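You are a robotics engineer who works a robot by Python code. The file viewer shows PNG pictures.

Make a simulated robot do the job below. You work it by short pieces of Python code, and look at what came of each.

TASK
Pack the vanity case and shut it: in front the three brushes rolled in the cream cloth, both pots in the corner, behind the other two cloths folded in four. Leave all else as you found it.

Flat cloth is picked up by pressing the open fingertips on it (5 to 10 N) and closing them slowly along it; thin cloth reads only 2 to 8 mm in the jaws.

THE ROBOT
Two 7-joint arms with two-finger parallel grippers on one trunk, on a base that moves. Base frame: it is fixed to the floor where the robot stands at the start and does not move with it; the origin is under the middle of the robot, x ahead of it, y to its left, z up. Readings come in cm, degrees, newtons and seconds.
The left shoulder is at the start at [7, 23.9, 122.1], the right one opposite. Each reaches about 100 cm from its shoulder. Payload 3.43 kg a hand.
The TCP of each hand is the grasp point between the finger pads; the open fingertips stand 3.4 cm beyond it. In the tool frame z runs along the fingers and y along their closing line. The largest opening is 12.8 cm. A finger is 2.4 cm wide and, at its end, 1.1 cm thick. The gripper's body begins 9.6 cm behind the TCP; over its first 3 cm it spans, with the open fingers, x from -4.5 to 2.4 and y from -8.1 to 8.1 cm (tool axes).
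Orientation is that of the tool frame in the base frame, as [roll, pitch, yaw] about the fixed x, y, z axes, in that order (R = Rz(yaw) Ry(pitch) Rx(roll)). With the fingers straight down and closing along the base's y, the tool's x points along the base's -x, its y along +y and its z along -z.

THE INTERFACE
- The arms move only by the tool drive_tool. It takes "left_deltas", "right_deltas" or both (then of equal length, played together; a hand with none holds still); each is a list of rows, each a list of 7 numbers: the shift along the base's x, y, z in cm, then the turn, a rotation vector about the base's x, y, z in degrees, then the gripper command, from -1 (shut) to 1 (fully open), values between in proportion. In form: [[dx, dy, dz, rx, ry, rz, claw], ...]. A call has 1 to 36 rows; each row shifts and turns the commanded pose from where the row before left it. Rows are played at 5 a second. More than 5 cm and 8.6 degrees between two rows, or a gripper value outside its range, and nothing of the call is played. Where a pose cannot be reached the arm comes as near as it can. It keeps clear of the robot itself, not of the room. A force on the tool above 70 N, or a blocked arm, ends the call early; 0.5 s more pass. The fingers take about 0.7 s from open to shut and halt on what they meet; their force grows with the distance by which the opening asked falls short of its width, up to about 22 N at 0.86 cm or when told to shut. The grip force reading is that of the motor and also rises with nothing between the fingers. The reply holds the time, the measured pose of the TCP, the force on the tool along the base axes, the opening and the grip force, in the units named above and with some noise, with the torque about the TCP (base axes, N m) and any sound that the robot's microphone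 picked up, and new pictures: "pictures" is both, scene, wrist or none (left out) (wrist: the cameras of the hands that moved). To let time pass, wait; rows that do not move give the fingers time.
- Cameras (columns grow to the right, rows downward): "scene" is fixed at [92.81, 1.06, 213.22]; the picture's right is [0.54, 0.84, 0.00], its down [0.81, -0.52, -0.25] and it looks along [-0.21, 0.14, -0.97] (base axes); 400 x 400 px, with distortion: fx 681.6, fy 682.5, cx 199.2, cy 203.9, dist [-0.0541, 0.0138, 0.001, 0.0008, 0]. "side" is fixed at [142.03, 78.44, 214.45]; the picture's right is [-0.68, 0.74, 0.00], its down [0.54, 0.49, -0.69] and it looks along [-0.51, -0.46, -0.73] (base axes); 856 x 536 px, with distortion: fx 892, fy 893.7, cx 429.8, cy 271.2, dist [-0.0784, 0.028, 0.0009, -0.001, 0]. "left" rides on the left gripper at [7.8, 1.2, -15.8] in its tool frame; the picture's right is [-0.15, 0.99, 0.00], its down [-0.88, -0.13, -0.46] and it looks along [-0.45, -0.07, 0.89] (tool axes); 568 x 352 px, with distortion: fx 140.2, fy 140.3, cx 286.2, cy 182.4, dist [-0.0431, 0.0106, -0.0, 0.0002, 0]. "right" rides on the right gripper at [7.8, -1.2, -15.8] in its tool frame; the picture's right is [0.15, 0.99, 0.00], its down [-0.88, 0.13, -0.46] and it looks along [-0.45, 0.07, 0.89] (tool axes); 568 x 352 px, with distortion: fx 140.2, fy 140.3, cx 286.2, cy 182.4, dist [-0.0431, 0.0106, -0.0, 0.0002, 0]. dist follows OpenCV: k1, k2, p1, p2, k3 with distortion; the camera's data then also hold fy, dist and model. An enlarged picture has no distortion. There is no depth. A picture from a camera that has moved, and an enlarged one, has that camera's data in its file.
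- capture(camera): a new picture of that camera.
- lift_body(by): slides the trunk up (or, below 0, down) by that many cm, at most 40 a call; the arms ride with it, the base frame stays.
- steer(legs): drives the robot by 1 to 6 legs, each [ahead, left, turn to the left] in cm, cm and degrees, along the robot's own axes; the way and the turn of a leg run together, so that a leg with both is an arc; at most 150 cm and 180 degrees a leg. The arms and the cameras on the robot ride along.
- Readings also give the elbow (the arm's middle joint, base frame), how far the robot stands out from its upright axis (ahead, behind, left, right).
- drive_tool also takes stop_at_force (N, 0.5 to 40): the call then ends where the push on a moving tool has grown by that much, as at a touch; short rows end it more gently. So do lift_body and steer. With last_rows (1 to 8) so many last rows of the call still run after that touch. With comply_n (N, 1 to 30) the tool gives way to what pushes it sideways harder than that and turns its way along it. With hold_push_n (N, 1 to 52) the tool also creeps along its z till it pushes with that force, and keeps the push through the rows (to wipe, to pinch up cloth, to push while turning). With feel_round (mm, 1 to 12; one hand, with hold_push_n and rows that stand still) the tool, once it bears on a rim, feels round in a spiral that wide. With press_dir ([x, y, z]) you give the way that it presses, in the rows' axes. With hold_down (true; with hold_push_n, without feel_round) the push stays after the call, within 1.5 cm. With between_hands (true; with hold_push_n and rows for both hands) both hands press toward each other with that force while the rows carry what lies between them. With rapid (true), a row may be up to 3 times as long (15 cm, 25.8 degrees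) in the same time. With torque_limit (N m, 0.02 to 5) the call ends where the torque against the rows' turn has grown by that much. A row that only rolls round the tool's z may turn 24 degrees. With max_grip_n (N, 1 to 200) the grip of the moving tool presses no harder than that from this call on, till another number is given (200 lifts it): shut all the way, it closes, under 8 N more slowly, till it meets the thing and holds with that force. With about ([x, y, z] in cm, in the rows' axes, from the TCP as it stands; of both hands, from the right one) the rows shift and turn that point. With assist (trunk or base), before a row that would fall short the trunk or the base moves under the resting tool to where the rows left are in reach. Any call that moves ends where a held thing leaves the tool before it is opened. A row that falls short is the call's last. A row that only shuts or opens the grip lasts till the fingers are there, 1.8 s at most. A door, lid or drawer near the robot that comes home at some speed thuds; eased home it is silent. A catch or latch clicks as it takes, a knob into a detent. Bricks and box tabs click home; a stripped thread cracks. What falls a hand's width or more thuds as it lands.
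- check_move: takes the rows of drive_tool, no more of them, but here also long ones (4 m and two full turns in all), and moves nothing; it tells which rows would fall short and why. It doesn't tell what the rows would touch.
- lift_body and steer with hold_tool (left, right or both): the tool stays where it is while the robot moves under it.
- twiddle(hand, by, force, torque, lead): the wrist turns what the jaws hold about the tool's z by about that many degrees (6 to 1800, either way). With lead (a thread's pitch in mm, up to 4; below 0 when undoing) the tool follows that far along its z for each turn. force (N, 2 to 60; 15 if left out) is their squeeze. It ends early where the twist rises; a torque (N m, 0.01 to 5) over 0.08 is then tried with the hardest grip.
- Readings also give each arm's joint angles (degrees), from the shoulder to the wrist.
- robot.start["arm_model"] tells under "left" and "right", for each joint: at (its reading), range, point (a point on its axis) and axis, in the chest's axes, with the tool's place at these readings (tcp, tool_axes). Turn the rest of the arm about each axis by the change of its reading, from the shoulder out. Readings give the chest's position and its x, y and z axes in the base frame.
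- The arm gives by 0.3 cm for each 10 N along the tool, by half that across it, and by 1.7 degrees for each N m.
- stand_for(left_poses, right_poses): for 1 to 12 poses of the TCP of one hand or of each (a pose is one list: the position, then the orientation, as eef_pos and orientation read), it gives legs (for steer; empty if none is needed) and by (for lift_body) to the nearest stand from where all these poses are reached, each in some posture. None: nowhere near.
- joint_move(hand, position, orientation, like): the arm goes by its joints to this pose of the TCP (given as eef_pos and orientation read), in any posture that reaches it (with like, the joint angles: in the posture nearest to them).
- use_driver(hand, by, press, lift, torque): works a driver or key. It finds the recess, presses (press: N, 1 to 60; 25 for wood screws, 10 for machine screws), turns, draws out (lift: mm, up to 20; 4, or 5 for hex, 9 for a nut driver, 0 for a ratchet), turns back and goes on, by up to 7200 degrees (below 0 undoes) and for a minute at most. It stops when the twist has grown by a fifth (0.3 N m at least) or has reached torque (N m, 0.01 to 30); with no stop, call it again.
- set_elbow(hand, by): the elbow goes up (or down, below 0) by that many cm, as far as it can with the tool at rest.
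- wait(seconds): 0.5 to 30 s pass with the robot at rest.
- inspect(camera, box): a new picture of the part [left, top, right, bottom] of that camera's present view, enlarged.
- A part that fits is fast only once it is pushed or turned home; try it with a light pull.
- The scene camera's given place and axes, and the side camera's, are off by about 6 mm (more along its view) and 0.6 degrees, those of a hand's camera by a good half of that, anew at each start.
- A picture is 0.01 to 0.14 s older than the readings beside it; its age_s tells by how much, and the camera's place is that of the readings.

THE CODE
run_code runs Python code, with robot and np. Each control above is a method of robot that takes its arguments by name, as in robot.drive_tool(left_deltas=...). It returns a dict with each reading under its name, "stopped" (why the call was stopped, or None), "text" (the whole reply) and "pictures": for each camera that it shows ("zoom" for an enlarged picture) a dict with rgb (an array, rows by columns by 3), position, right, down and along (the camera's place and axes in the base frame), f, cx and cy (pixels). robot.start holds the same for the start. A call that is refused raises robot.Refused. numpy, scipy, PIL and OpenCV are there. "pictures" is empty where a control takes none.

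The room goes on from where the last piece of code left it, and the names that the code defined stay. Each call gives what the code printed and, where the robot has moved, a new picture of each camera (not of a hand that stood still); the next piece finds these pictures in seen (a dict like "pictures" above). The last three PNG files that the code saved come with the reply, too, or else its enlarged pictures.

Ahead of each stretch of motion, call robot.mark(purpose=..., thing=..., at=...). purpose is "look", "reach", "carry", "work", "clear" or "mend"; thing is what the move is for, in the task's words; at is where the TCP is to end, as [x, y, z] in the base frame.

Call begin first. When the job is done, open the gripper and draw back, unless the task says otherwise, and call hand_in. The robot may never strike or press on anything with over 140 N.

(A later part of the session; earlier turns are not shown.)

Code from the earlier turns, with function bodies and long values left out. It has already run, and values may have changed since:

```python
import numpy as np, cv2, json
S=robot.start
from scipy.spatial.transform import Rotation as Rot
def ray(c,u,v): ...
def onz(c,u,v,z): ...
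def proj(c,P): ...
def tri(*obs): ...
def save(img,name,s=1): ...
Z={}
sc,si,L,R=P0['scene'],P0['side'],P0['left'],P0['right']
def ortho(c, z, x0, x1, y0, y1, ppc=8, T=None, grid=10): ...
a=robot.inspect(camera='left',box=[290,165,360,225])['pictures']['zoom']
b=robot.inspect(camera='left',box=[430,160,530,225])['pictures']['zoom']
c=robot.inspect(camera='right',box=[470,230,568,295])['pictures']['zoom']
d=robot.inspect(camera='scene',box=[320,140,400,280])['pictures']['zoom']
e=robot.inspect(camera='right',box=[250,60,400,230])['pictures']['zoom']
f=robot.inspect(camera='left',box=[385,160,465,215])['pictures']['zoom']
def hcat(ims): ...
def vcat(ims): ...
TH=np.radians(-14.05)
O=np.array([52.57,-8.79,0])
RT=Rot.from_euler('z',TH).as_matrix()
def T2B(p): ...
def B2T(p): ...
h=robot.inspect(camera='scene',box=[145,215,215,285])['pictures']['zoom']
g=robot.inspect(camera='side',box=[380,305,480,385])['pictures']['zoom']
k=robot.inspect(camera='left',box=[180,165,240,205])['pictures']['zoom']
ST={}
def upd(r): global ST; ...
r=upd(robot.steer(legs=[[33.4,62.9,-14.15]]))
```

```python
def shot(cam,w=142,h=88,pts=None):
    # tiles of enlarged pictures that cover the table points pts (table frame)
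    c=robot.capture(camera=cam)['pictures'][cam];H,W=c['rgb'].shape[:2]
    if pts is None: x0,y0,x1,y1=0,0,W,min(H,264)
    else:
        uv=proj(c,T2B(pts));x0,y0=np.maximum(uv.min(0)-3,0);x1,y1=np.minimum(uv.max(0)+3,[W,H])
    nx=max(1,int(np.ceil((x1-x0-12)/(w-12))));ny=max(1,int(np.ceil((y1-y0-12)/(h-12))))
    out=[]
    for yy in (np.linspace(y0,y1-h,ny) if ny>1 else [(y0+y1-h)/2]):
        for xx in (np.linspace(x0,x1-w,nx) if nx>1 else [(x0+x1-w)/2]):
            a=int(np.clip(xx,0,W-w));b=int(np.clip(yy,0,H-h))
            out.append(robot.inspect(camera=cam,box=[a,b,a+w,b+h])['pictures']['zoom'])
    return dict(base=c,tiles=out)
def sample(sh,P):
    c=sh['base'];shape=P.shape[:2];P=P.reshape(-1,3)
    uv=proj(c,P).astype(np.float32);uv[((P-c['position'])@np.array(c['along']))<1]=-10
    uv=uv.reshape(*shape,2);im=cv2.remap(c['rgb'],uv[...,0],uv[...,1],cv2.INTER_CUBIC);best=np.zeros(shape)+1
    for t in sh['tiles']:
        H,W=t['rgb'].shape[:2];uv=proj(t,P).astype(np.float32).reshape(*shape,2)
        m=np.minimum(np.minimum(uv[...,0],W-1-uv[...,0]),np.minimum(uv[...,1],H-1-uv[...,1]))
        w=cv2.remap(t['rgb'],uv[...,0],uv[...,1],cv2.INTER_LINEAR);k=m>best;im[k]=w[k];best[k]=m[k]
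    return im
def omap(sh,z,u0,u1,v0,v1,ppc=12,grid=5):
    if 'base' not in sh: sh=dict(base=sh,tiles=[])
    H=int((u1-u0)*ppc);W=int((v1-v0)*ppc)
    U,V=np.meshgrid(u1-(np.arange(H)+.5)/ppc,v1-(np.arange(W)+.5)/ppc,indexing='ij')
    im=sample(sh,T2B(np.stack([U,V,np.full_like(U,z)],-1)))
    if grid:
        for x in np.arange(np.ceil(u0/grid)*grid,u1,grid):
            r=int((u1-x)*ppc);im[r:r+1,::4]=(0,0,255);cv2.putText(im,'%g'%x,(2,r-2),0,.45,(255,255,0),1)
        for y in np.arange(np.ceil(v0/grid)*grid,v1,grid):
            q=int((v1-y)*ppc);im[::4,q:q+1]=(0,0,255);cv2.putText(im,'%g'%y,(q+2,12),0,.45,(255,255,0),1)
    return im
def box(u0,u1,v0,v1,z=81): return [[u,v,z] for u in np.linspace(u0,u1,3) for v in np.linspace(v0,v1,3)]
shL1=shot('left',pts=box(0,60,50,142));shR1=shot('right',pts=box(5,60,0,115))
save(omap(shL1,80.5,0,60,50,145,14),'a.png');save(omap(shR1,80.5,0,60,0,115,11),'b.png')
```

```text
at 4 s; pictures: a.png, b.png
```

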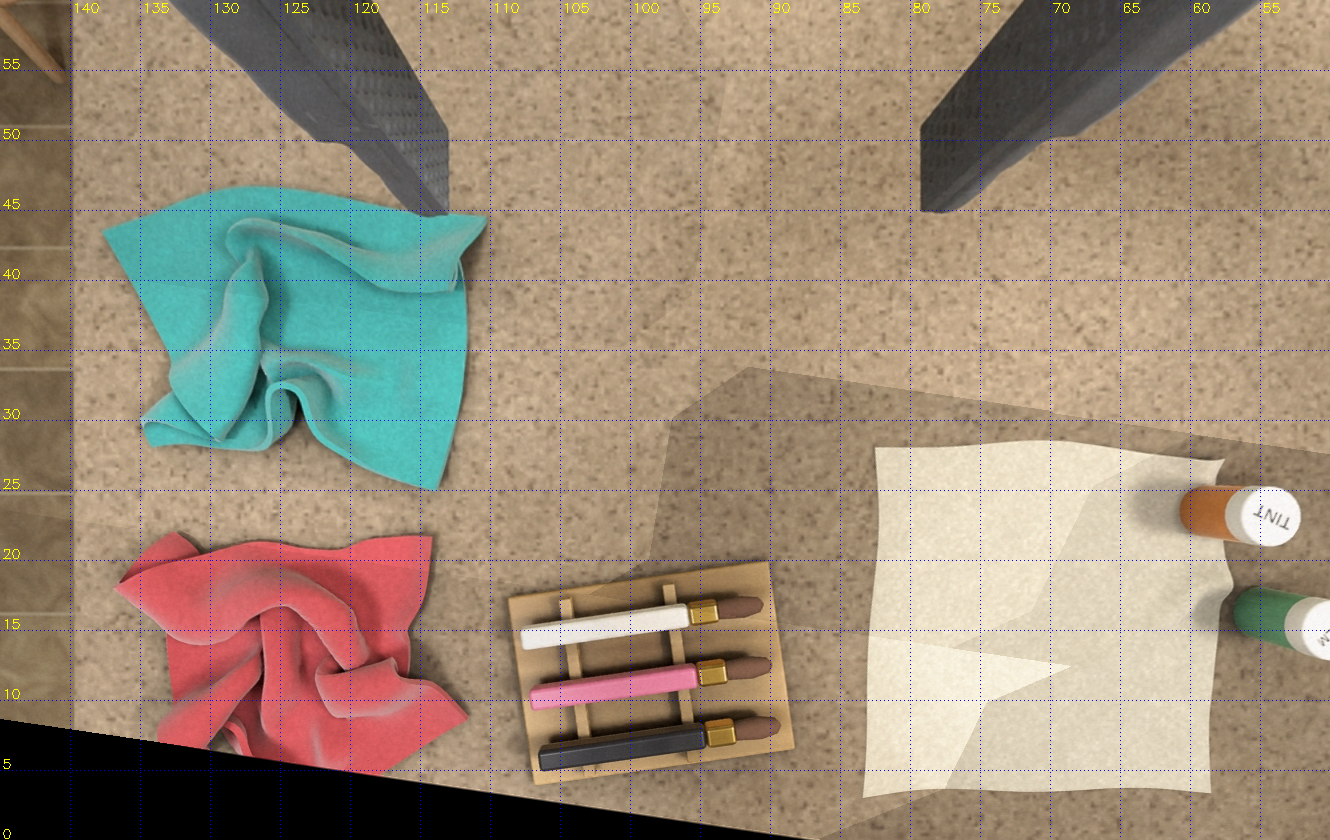

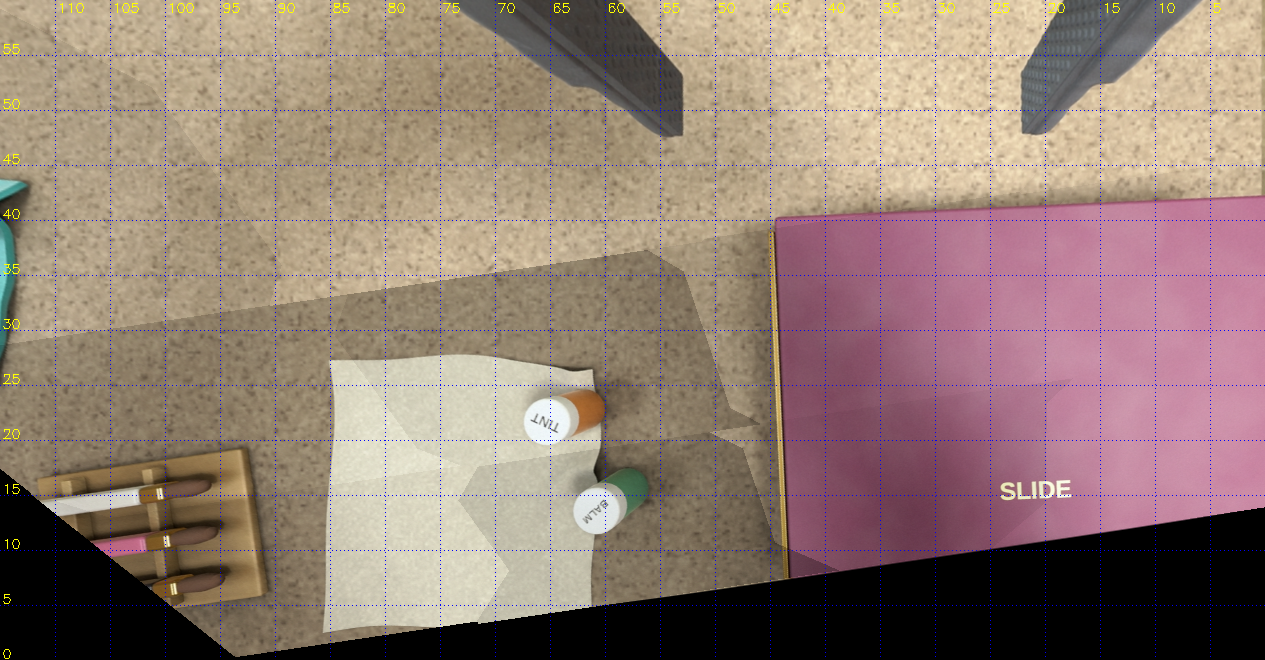

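```python
from scipy.optimize import least_squares
CAL={k:np.zeros(6) for k in('left','right','scene','side')}
def fixc(c,p):
    A=np.array([c['right'],c['down'],c['along']]).T
    U_,_,V_=np.linalg.svd(A);A=U_@V_
    A2=A@Rot.from_rotvec(np.radians(p[:3])).as_matrix()
    d=dict(c);d['position']=np.array(c['position'])+A@p[3:];d['right'],d['down'],d['along']=A2.T
    return d
def fixs(sh,cam=None,cal=None):
    p=(cal or CAL)[cam or sh['cam']]
    return dict(base=fixc(sh['base'],p),tiles=[fixc(t,p) for t in sh['tiles']],cam=cam or sh['cam'])
def shotF(cam,boxes): return dict(base=robot.capture(camera=cam)['pictures'][cam],tiles=[robot.inspect(camera=cam,box=b)['pictures']['zoom'] for b in boxes],cam=cam)
shSc=shotF('scene',[[260,110,400,250],[260,220,400,360],[140,130,280,270]])
shSi=shotF('side',[[60,340,373,536],[330,340,643,536],[330,250,570,400]])
shL1['cam']='left';shR1['cam']='right'
VIEWS=dict(L0=dict(base=L,tiles=[Z['l1'],Z['l2']],cam='left'),R0=dict(base=R,tiles=[Z['r1']],cam='right'),L1=shL1,R1=shR1,sc=shSc,si=shSi)
def hp(im,s):
    g=cv2.cvtColor(im,cv2.COLOR_RGB2GRAY).astype(np.float32)+5
    return cv2.GaussianBlur(g,(0,0),s)/cv2.GaussianBlur(g,(0,0),s*5)-1
def tablemask(im):
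    f=im.astype(float)+1;r,g,b=f[...,0],f[...,1],f[...,2]
    m=((r>g*1.03)&(r<g*1.45)&(g>b*1.05)&(g<b*1.55)&(r>70)).astype(np.uint8)
    return cv2.blur(m.astype(np.float32),(41,41))>.97
def camdir(c,P):
    A=np.array([c['right'],c['down'],c['along']]);d=A@(P-c['position']);return d/d[2]
def match(names,zt,rad=20,ppc=8,thr=.55):
    M={};F={}
    for n in names:
        F[n]=fixs(VIEWS[n]);im=omap(F[n],zt,0,74,0,140,ppc,0);M[n]=(hp(im,1.2),tablemask(im))
    out=[];h=20
    for i,a in enumerate(names):
        for b in names[i+1:]:
            cnt=0
            for r in range(h+rad,74*ppc-h-rad,24):
                for q in range(h+rad,140*ppc-h-rad,24):
                    if not(M[a][1][r,q] and M[b][1][r,q]): continue
                    s=cv2.matchTemplate(M[b][0][r-h-rad:r+h+rad+1,q-h-rad:q+h+rad+1],M[a][0][r-h:r+h+1,q-h:q+h+1],cv2.TM_CCOEFF_NORMED)
                    y,x=np.unravel_index(s.argmax(),s.shape)
                    if s.max()<thr or min(x,y)<1 or max(x,y)>2*rad-1: continue
                    dy=y-rad+.5*(s[y-1,x]-s[y+1,x])/(s[y-1,x]-2*s[y,x]+s[y+1,x]);dx=x-rad+.5*(s[y,x-1]-s[y,x+1])/(s[y,x-1]-2*s[y,x]+s[y,x+1])
                    Pa=T2B([74-(r+.5)/ppc,140-(q+.5)/ppc,zt]);Pb=T2B([74-(r+dy+.5)/ppc,140-(q+dx+.5)/ppc,zt])
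                    out.append((a,b,camdir(F[a]['base'],Pa),camdir(F[b]['base'],Pb)));cnt+=1
            if cnt: print(a,b,cnt,end='; ')
    return out
def solve(ms,zt,zsig=100):
    cams=list(CAL);pairs={}
    for a,b,da,db in ms: pairs.setdefault((a,b),[]).append(np.r_[da,db])
    pairs={k:np.array(v) for k,v in pairs.items()}
    def res(x):
        cal={c:x[6*i:6*i+6] for i,c in enumerate(cams)};z=x[-1];rs=[]
        C={n:fixc(v['base'],cal[v['cam']]) for n,v in VIEWS.items()}
        def hit(c,d):
            w=d@np.array([c['right'],c['down'],c['along']]);return (c['position']+w*((z-c['position'][2])/w[:,2:3]))[:,:2]
        for (a,b),D in pairs.items(): rs.append((hit(C[a],D[:,:3])-hit(C[b],D[:,3:])).ravel()/.1/max(1,np.sqrt(len(D)/15)))
        pr=[cal[c]/(np.array([.35]*3+[.35]*3) if c in('left','right') else np.array([.6]*3+[.6,.6,1.])) for c in cams]
        return np.concatenate(rs+pr+[[(z-zt)/zsig]])
    s=least_squares(res,np.r_[np.concatenate([CAL[c] for c in cams]),zt],loss='soft_l1')
    for i,c in enumerate(cams): CAL[c]=s.x[6*i:6*i+6]
    print('\nz',s.x[-1],'med res',np.median(abs(s.fun[:-25]))*.1,CAL);return s.x[-1]
ms=match(list(VIEWS),82.2);ZT=solve(ms,82.2)
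ms=match(list(VIEWS),ZT,rad=8,thr=.5);ZT=solve(ms,ZT)
save(omap(fixs(shL1),ZT,0,50,50,145,14),'a.png');save(omap(fixs(shR1),ZT,0,50,20,115,14),'b.png')
```

```text
L0 R0 25; L0 L1 38; L0 R1 26; L0 sc 37; L0 si 25; R0 L1 122; R0 R1 129; R0 sc 10; R0 si 7; L1 R1 256; L1 sc 28; L1 si 50; R1 sc 18; R1 si 34; sc si 17; 
z 81.97767398019487 med res 0.00863812674524033 {'left': array([ 0.23,  0.09,  0.3 , -0.  , -0.14,  0.24]), 'right': array([-0.03, -0.09,  0.32, -0.2 ,  0.14, -0.18]), 'scene': array([ 0.51,  0.08, -0.21, -0.03, -0.07,  0.47]), 'side': array([ 0.09, -0.23,  0.38, -0.15, -0.18, -0.53])}
L0 R0 35; L0 L1 38; L0 R1 21; L0 sc 44; L0 si 29; R0 L1 126; R0 R1 140; R0 sc 12; R0 si 11; L1 R1 275; L1 sc 35; L1 si 60; R1 sc 24; R1 si 36; sc si 22; 
z 81.95489930472033 med res 0.00799470277144945 {'left': array([ 0.2 ,  0.09,  0.3 ,  0.01, -0.16,  0.27]), 'right': array([-0.02, -0.08,  0.33, -0.2 ,  0.15, -0.15]), 'scene': array([ 0.45,  0.01, -0.17,  0.15, -0.21,  0.41]), 'side': array([ 0.02, -0.24,  0.38, -0.12, -0.33, -0.49])}
at 4 s; pictures: a.png, b.png
```

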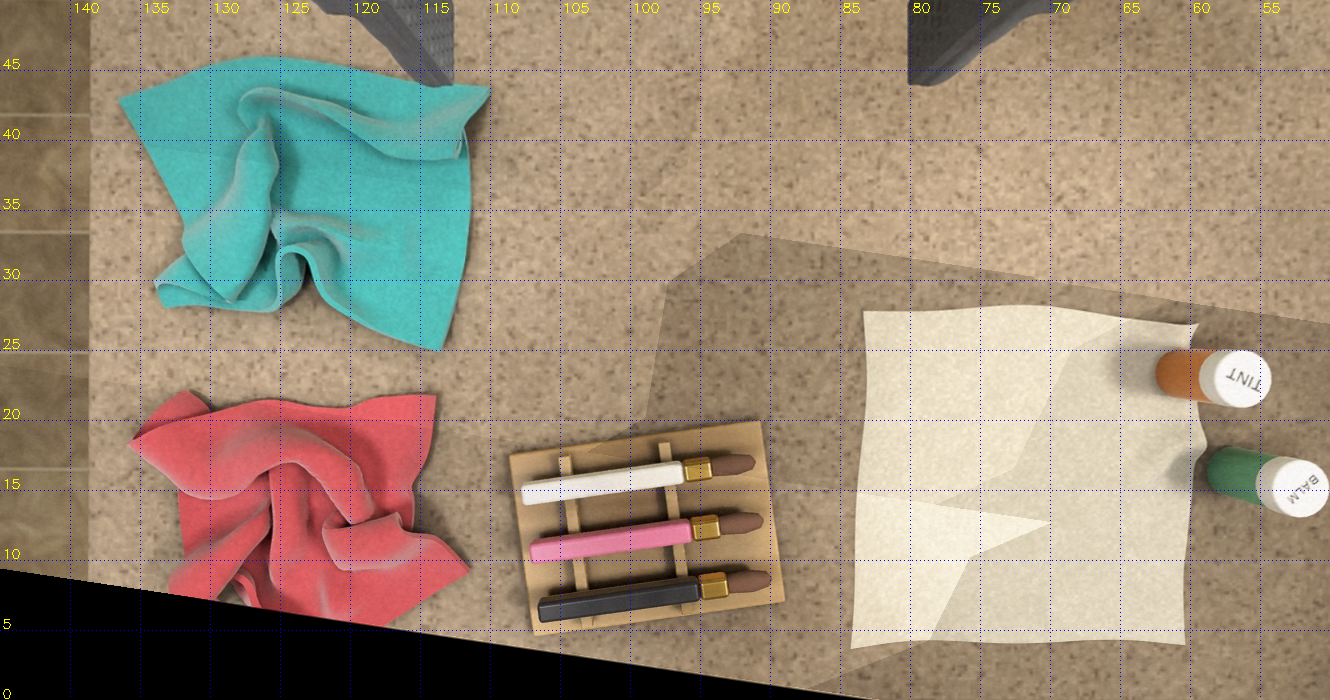

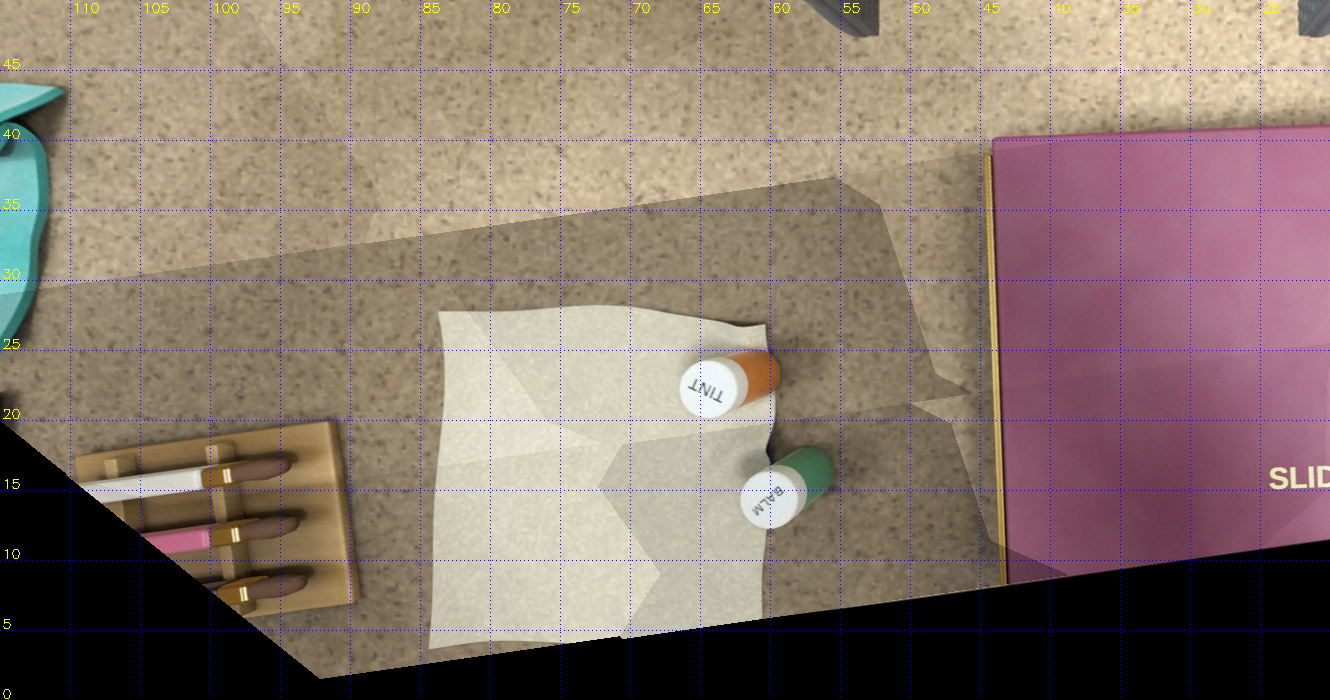

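```python
ZT=81.96
def tri2(*obs):
    A=np.zeros((3,3));b=np.zeros(3);R_=[]
    for sh,u,v,z in obs:
        o=B2T(sh['base']['position']);d=np.array([u,v,z])-o;d/=np.linalg.norm(d);M=np.eye(3)-np.outer(d,d);A+=M;b+=M@o;R_.append((o,M))
    p=np.linalg.solve(A,b);return p,round(max(np.linalg.norm(M@(p-o)) for o,M in R_),2)
l1,r1=fixs(shL1),fixs(shR1)
print('orange',tri2((l1,23,56.3,ZT),(r1,22.2,64.35,ZT)),'green',tri2((l1,15.2,52.4,ZT),(r1,14.3,60,ZT)))
for a,b in[((17,91.1),(16.7,94.2)),((12.8,90.5),(12.55,93.7)),((8.6,90),(8.4,93.1))]: print('tip',tri2((l1,*a,ZT),(r1,*b,ZT)))
sc0=fixs(dict(base=sc,tiles=[Z['sc'],h],cam='scene'));si0=fixs(dict(base=si,tiles=[Z['si'],g],cam='side'));l0=fixs(dict(base=L,tiles=[Z['l2'],k],cam='left'))
print('handle top ends',[B2T(tri((fixc(h,CAL['scene']),*a),(fixc(g,CAL['side']),*b),(fixc(k,CAL['left']),*c_))[0]) for a,b,c_ in[((293,168),(488,343),(378,173)),((70,247),(326,172),(158,165))]])
save(hcat([omap(sc0,90,5,45,0,48,13),omap(si0,90,5,45,0,48,13)]),'a.png');save(hcat([omap(r1,90,5,45,0,48,13),omap(l0,90,5,45,0,48,13)]),'b.png')
save(omap(l1,85,2,22,85,112,40,1),'c.png')
```

```text
orange (array([23.38, 60.92, 87.09]), np.float64(0.03)) green (array([16.33, 57.2 , 86.86]), np.float64(0.07))
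tip (array([17.42, 91.45, 84.02]), np.float64(0.01))
tip (array([13.45, 90.9 , 84.09]), np.float64(0.03))
tip (array([ 9.44, 90.41, 84.03]), np.float64(0.05))
handle top ends [array([12.52, 27.1 , 92.51]), array([12.8 , 19.71, 92.5 ])]
at 4 s; pictures: a.png, b.png, c.png
```

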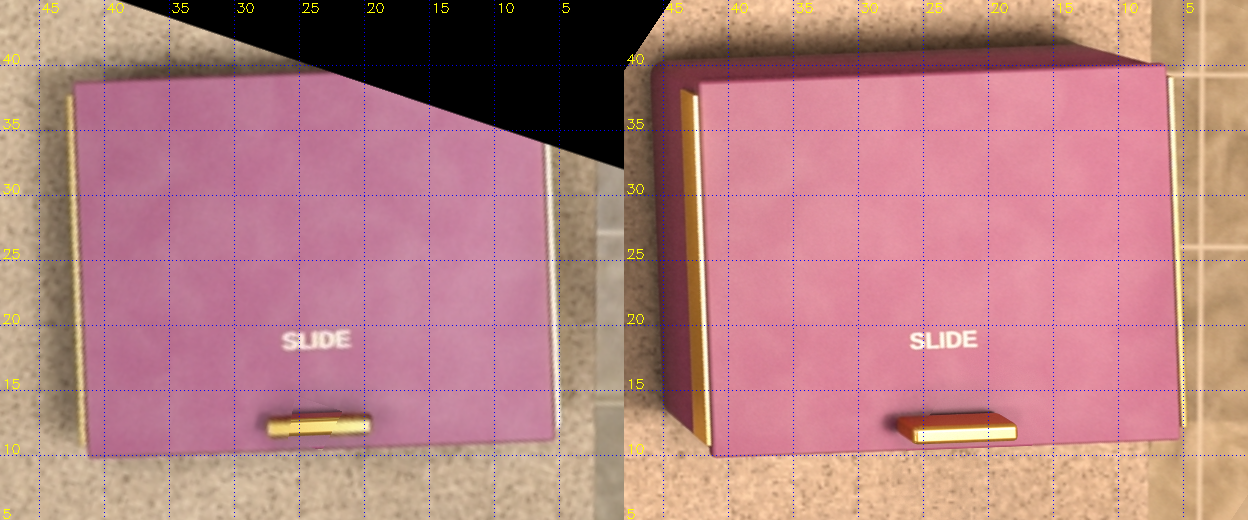

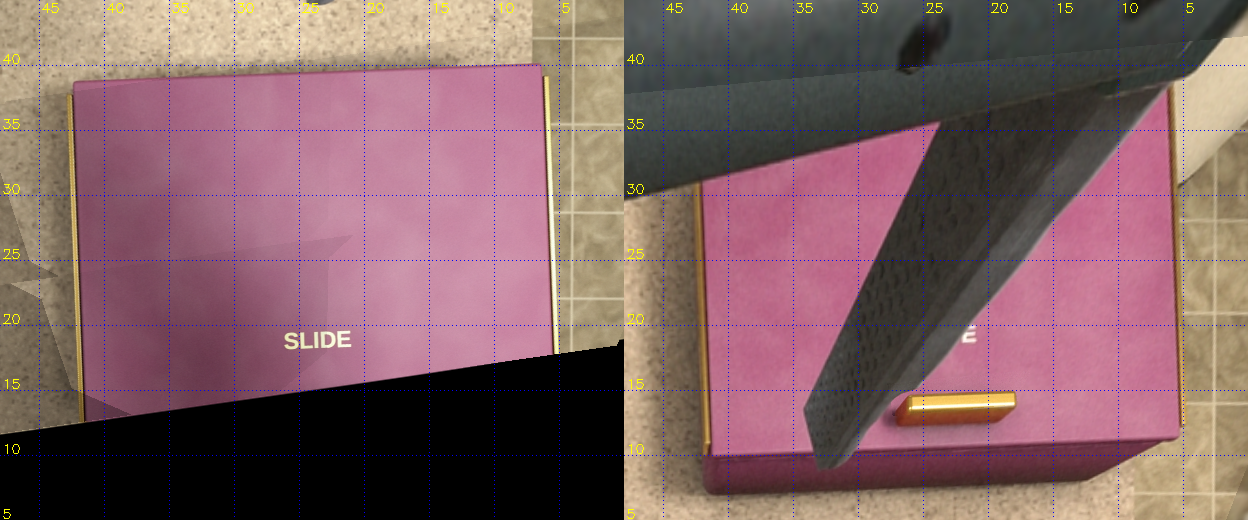

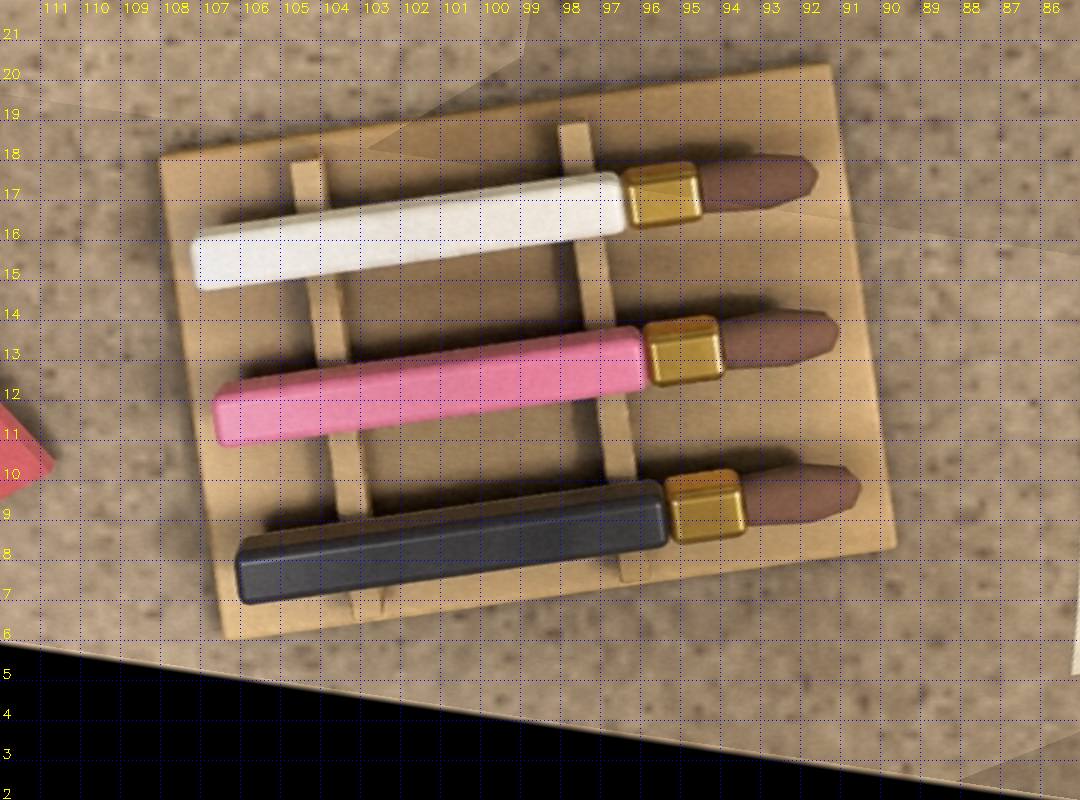

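```python
R0=np.diag([-1.,1,-1]);YAW=dict(left=0.,right=0.);WID=dict(left=12.8,right=12.8)
def rotof(q): return RT@Rot.from_rotvec(np.radians([q[4],q[5],0])).as_matrix()@Rot.from_euler('z',q[3],degrees=True).as_matrix()@R0
def cur(h):
    # [u,v,z of the TCP, yaw, tilt about u, tilt about v, opening asked]
    p=B2T(ST[h+'_eef_pos']);M=RT.T@Rot.from_euler('xyz',ST[h+'_orientation'],degrees=True).as_matrix()
    z=M[:,2];ax=np.cross([0,0,-1],z);s=np.linalg.norm(ax);t=ax/max(s,1e-9)*np.arctan2(s,-z[2])
    Y=Rot.from_rotvec(-t).as_matrix()@M@R0;y=np.degrees(np.arctan2(Y[1,0],Y[0,0]));y+=360*round((YAW[h]-y)/360)
    return np.r_[p,y,np.degrees(t[:2]),WID[h]]
def Q(u,v,zt,yaw,w,tu=0,tv=0):
    # pose given by the fingertips' place
    q=np.array([u,v,zt,yaw,tu,tv,w],float);q[:3]-=3.4*(RT.T@rotof(q))[:,2];return q
def tip(h):
    q=cur(h);return q[:3]+3.4*(RT.T@rotof(q))[:,2]
def torows(qs):
    return [list(map(float,np.r_[RT@(b[:3]-a[:3]),np.degrees(Rot.from_matrix(rotof(b)@rotof(a).T).as_rotvec()),np.clip(b[6]/6.4-1,-1,1)])) for a,b in zip(qs[:-1],qs[1:])]
def plan(W,step=4.,smooth=True,start=None,rot=8.):
    hs=list(W);n=len(W[hs[0]]);qs={h:[(start or {}).get(h,cur(h))] for h in hs}
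    steps=step if hasattr(step,'__len__') else [step]*n
    for i in range(n):
        m=1
        for h in hs:
            d=W[h][i]-qs[h][-1];m=max(m,int(np.ceil(np.linalg.norm(d[:3])/steps[i]-1e-6)),int(np.ceil(np.linalg.norm(d[3:6])/rot-1e-6)))
        for h in hs:
            a=qs[h][-1];qs[h]+=[a+(W[h][i]-a)*(j+1)/m for j in range(m)]
    for h in hs:
        A=np.array(qs[h])
        if smooth:
            B=np.vstack([A[:1],A[:1],A,A[-1:],A[-1:]]);A=.25*B[:-2]+.5*B[1:-1]+.25*B[2:]
        qs[h]=A
    return qs
def brief(r):
    for h in('left','right'):
        print(h,'tip',tip(h),'yaw/tilt',cur(h)[3:6].round(1),'w',r[h+'_gripper_width'],'gf',r[h+'_finger_force'],'F',(np.array(r[h+'_wrist_force'])@RT).round(1),'j',np.round(r[h+'_joint angles']).astype(int).tolist())
    known=('time','left_','right_','trunk','robot x','stands','chest')
    print('t',r['time'],'stopped',r['stopped'],[l for l in r['text'].split('\n') if not l.startswith(known)])
def play(qs,quiet=False,**kw):
    rows={h:torows(q) for h,q in qs.items()};n=len(next(iter(rows.values())))
    k=int(np.ceil(n/36));ed=np.linspace(0,n,k+1).round().astype(int)
    for a,b in zip(ed[:-1],ed[1:]):
        r=upd(robot.drive_tool(**{h+'_deltas':rows[h][a:b] for h in rows},**kw))
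        for h in qs: YAW[h]=qs[h][b][3];WID[h]=qs[h][b][6]
        if r['stopped']: break
    if not quiet: print(n,'rows');brief(r)
    return r
def go(left=None,right=None,step=4.,smooth=True,start=None,rot=8.,**kw):
    W={h:w for h,w in(('left',left),('right',right)) if w is not None}
    return play(plan(W,step,smooth,start,rot),**kw)
def chk(left=None,right=None):
    W={h:w for h,w in(('left',left),('right',right)) if w is not None}
    r=robot.check_move(**{h+'_deltas':torows([cur(h)]+list(w)) for h,w in W.items()});print(r['text']);return r
def mark(p,t,q): robot.mark(purpose=p,thing=t,at=[round(float(x),1) for x in T2B(q[:3])])
print(cur('left'),cur('right'))
CA=2.2;cd=np.array([np.cos(np.radians(CA)),np.sin(np.radians(CA))]);H0=np.array([12.66,23.4])
chk(right=[Q(*H0,97,CA-90,4),Q(*H0,90.6,CA-90,4),Q(*(H0+28*cd),90.6,CA-90,0)])
for sep in(22,21,20,19):
    chk(left=[Q(5,72+sep/2,92,90,4),Q(5,72+sep/2,82,90,4),Q(27,72+sep/2,82,90,4)],right=[Q(5,72-sep/2,92,-90,4),Q(5,72-sep/2,82,-90,4),Q(27,72-sep/2,82,-90,4)])
```

```text
[ 34.58  98.15 113.93   0.15   0.     0.    12.8 ] [ 39.77  35.71 110.76   0.05  -0.     0.1   12.8 ]
every row is in reach
left hand would fall short: row 1, 2 (row 1: joint 4 at its end (1 is at the shoulder); short by 6.6 cm and 15.0 degrees; another posture of the arm reaches the last pose; with assist the robot looks for a place from which the rows are in reach)
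left hand would fall short: row 1, 2 (row 1: joint 4 at its end (1 is at the shoulder); short by 6.6 cm and 15.0 degrees; another posture of the arm reaches the last pose; with assist the robot looks for a place from which the rows are in reach)
left hand would fall short: row 1, 2 (row 1: joint 4 at its end (1 is at the shoulder); short by 6.6 cm and 15.0 degrees; another posture of the arm reaches the last pose; with assist the robot looks for a place from which the rows are in reach)
left hand would fall short: row 1, 2 (row 1: joint 4 at its end (1 is at the shoulder); short by 6.7 cm and 15.0 degrees; another posture of the arm reaches the last pose; with assist the robot looks for a place from which the rows are in reach)
at 4 s; pictures: scene, side
```

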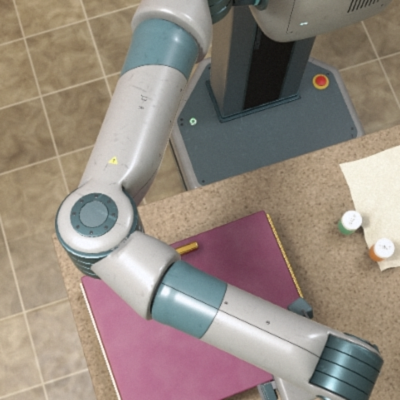

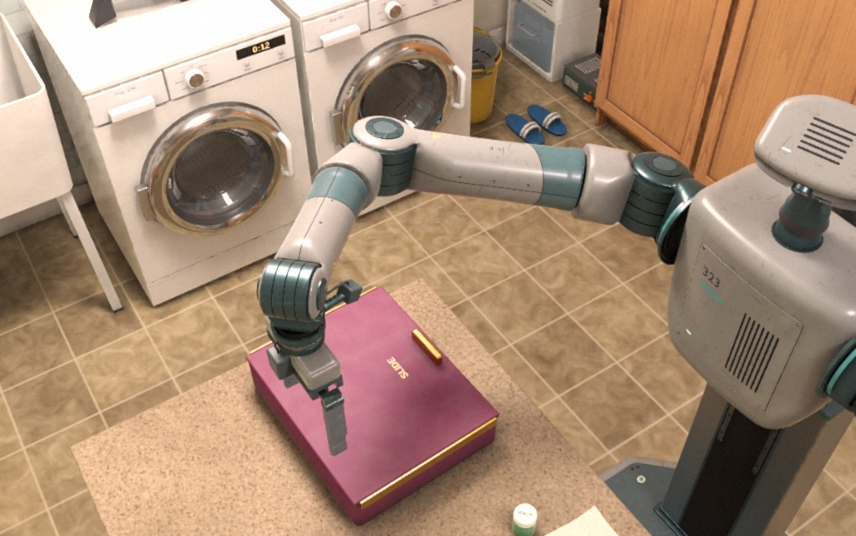

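```python
AM=S['arm_model']
def fk(h,j):
    m=AM[h];M=np.eye(3);t=np.zeros(3);pts=[]
    for i in range(7):
        p=np.array(m['point'][i]);pts.append(M@p+t);Ri=Rot.from_rotvec(np.array(m['axis'][i])*np.radians(j[i]-m['at'][i])).as_matrix()
        t=t+M@(p-Ri@p);M=M@Ri
    return M@np.array(m['tcp'])+t,M@np.array(m['tool_axes']).T,pts
for a in(2,10,20,30,60,120,130,140,144):
    j=list(AM['left']['at']);j[3]=a;p=fk('left',j)[2];print(a,np.linalg.norm(p[5]-p[1]).round(1),end='; ')
print()
for u in(8,10,12):
  for sep in(22,20,18):
    print(u,sep,end=' ');chk(left=[Q(20,72+sep/2,90,90,4),Q(u,72+sep/2,82,90,4)],right=[Q(20,72-sep/2,90,-90,4),Q(u,72-sep/2,82,-90,4)])
print(robot.stand_for(left_poses=[[*T2B([4,83,88]),180,0,256],[*T2B([28,83,85.4]),180,0,256]],right_poses=[[*T2B([4,61,88]),180,0,76],[*T2B([28,61,85.4]),180,0,76]])['text'])
```

```text
2 76.6; 10 76.8; 20 76.5; 30 75.6; 60 69.7; 120 44.6; 130 39.1; 140 33.4; 144 31.1; 
8 22 every row is in reach
8 20 every row is in reach
8 18 every row is in reach
10 22 every row is in reach
10 20 every row is in reach
10 18 every row is in reach
12 22 every row is in reach
12 20 every row is in reach
12 18 every row is in reach
legs: []
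by: 10.0
at 4 s; pictures: scene, side
```

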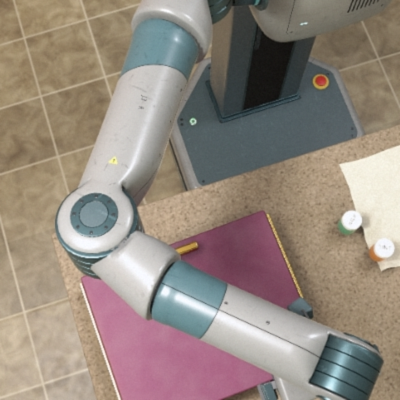

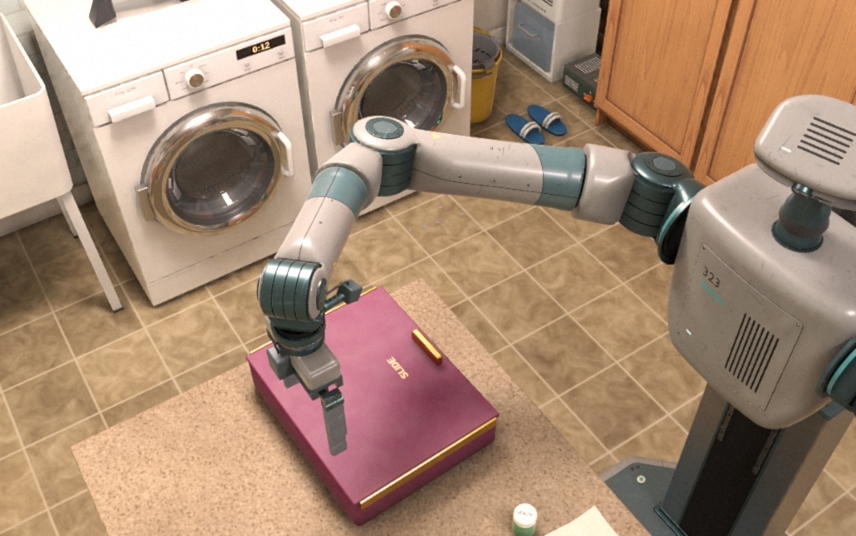

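```python
q=Q(*H0,90.5,CA-90,4.5);mark('reach','vanity case lid',q)
go(right=[Q(*H0,96,CA-90,4.5),q],step=[4,2])
q=Q(*H0,90.5,CA-90,0)
go(right=[q],smooth=False,max_grip_n=200)
mark('work','vanity case lid',Q(*(H0+26*cd),90.5,CA-90,0))
r=go(right=[Q(*(H0+5*cd),90.5,CA-90,0)],step=1,smooth=False,stop_at_force=12)
```

```text
16 rows
left tip [ 34.64  98.17 110.48] yaw/tilt [ 0.1 -0.   0.1] w 12.8 gf 0.0 F [0.2 0.7 0.6] j [111, 51, -99, 91, -76, 98, -140]
right tip [12.62 23.43 90.63] yaw/tilt [-87.8   0.2   0.1] w 4.43 gf 0.0 F [-0.2 -0.3  0.4] j [92, 78, -100, 134, -96, 83, -35]
t 8.3 stopped None ["right joints allow a turn about the tool's z of: [200.0, -130.0]"]
1 rows
left tip [ 34.64  98.18 110.47] yaw/tilt [ 0.1 -0.   0.1] w 12.8 gf 0.1 F [0.5 0.4 0.4] j [111, 50, -99, 91, -76, 98, -140]
right tip [12.61 23.42 90.57] yaw/tilt [-87.8  -0.2  -0. ] w 1.4 gf 21.9 F [ 0.2 -1.1  2.7] j [91, 78, -100, 134, -96, 84, -35]
t 9.1 stopped None ["right joints allow a turn about the tool's z of: [200.0, -130.0]"]
6 rows
left tip [ 34.62  98.2  110.47] yaw/tilt [ 0.1 -0.1 -0. ] w 12.8 gf 0.1 F [0.1 0.5 0.7] j [111, 51, -99, 91, -76, 98, -140]
right tip [17.64 23.62 90.57] yaw/tilt [-87.8  -0.2   0.1] w 1.4 gf 22.0 F [-1.2  0.6  5.5] j [91, 72, -99, 126, -95, 84, -38]
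t 11.8 stopped None ["right joints allow a turn about the tool's z of: [210.0, -130.0]"]
at 12 s; pictures: scene, right, side
```

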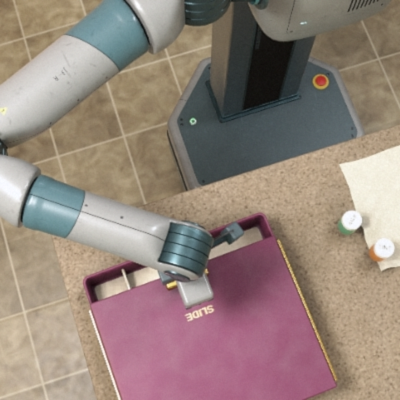

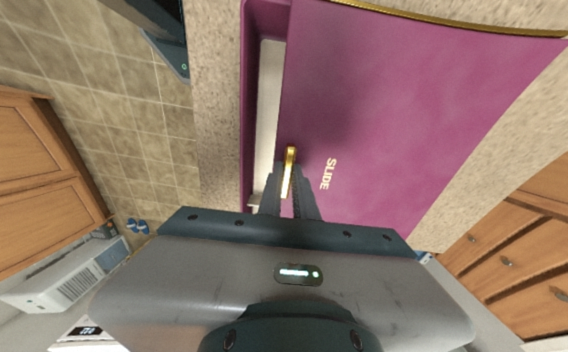

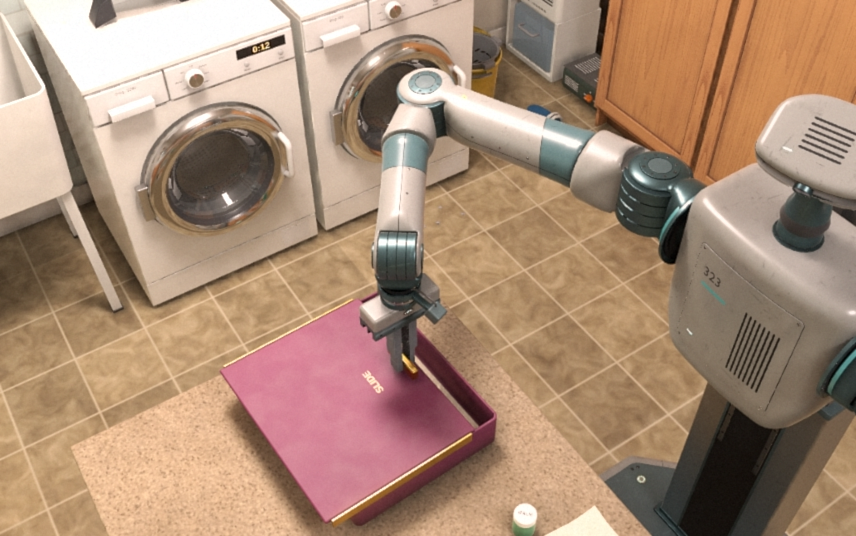

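```python
r=go(right=[Q(*(H0+20*cd),90.6,CA-90,0)],step=2.5)
r=go(right=[Q(*(H0+27.5*cd),90.6,CA-90,0)],step=.5,smooth=False,stop_at_force=5)
```

```text
9 rows
left tip [ 34.63  98.2  110.47] yaw/tilt [ 0.2 -0.1  0.1] w 12.8 gf 0.0 F [-0.1  0.2  0.5] j [111, 51, -99, 91, -76, 98, -140]
right tip [32.65 24.21 90.57] yaw/tilt [-87.8   0.2   0. ] w 1.4 gf 21.3 F [-1.   0.6  4. ] j [90, 57, -97, 99, -91, 83, -50]
t 14.0 stopped None ["right joints allow a turn about the tool's z of: [220.0, -120.0]"]
15 rows
left tip [ 34.64  98.22 110.45] yaw/tilt [ 0.2 -0.1  0.1] w 12.8 gf 0.1 F [-0.2  0.6  0.1] j [112, 51, -99, 91, -76, 98, -140]
right tip [39.95 24.5  90.57] yaw/tilt [-87.8   0.2   0. ] w 1.4 gf 21.8 F [-1.   0.9  2.7] j [90, 48, -97, 82, -89, 83, -58]
t 17.9 stopped stopped in row 15 (right hand): the force on the tool changed by as much as was asked; the commanded pose now lies on the row's line, as far along as the tool got ["right joints allow a turn about the tool's z of: [230.0, -110.0]", "stopped in row 15 (right hand): the force on the tool changed by as much as was asked; the commanded pose now lies on the row's line, as far along as the tool got"]
at 18 s; pictures: scene, right, side
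```

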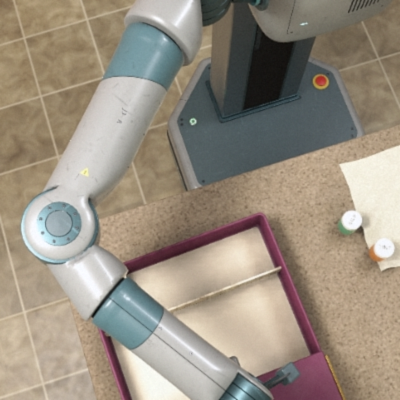

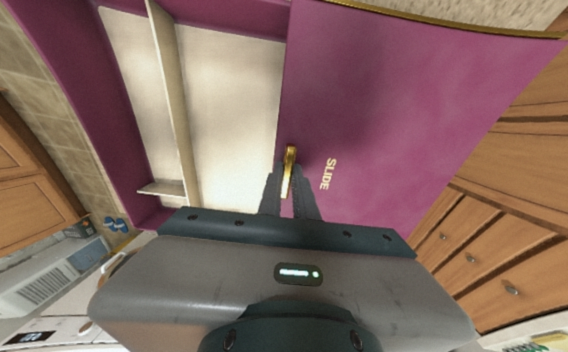

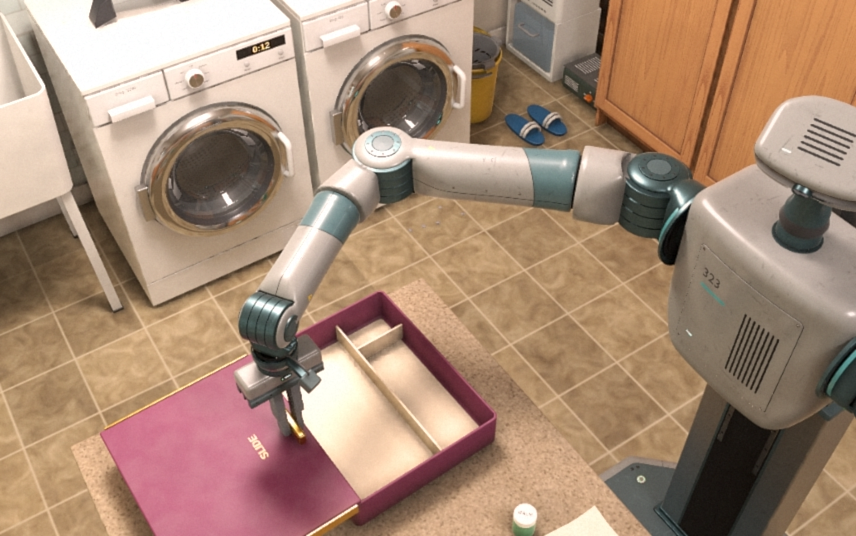

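```python
HOPEN=tip('right').copy()
def look(cam,pts,**k):
    s=shot(cam,pts=pts,**k);s['cam']=cam;return fixs(s)
rc0=look('right',box(9,40,5,43,84)+box(9,40,5,43,89))
q=cur('right');q[6]=4.5
mark('clear','vanity case lid',q+[0,0,14,0,0,0,0])
go(right=[q],smooth=False,quiet=True)
r=upd(robot.lift_body(by=14));brief(r);print(r['chest position'])
sc1=fixs(shotF('scene',[[70,200,210,340],[190,200,330,340],[130,260,270,400]]));si1=fixs(shotF('side',[[260,280,520,443],[260,370,520,533]]))
rc1=look('right',box(9,40,5,43,84)+box(9,40,5,43,89))
lc1=look('left',box(0,50,105,140,83))
save(hcat([omap(si1,89.5,7,43,2,46,16,2),omap(rc1,89.5,7,43,2,46,16,2)]),'a.png')
save(hcat([omap(si1,87,7,43,2,46,16,2),omap(rc1,87,7,43,2,46,16,2)]),'b.png')
save(hcat([omap(lc1,82.5,0,50,105,142,18),omap(sc1,87,7,43,2,46,16,2)]),'c.png')
```

```text
left tip [ 34.71  98.24 124.36] yaw/tilt [ 0.2 -0.1  0.1] w 12.8 gf 0.1 F [-0.5 -0.3 -0.6] j [112, 51, -99, 91, -76, 98, -140]
right tip [ 40.04  24.49 104.33] yaw/tilt [-87.8   0.   -0.4] w 4.5 gf 0.1 F [ 0.8 -0.5 -0.2] j [90, 49, -98, 83, -89, 82, -58]
t 20.8 stopped None []
[41.1, 58.25, 135.82]
at 21 s; pictures: scene, right, left, side, a.png, b.png, c.png
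```

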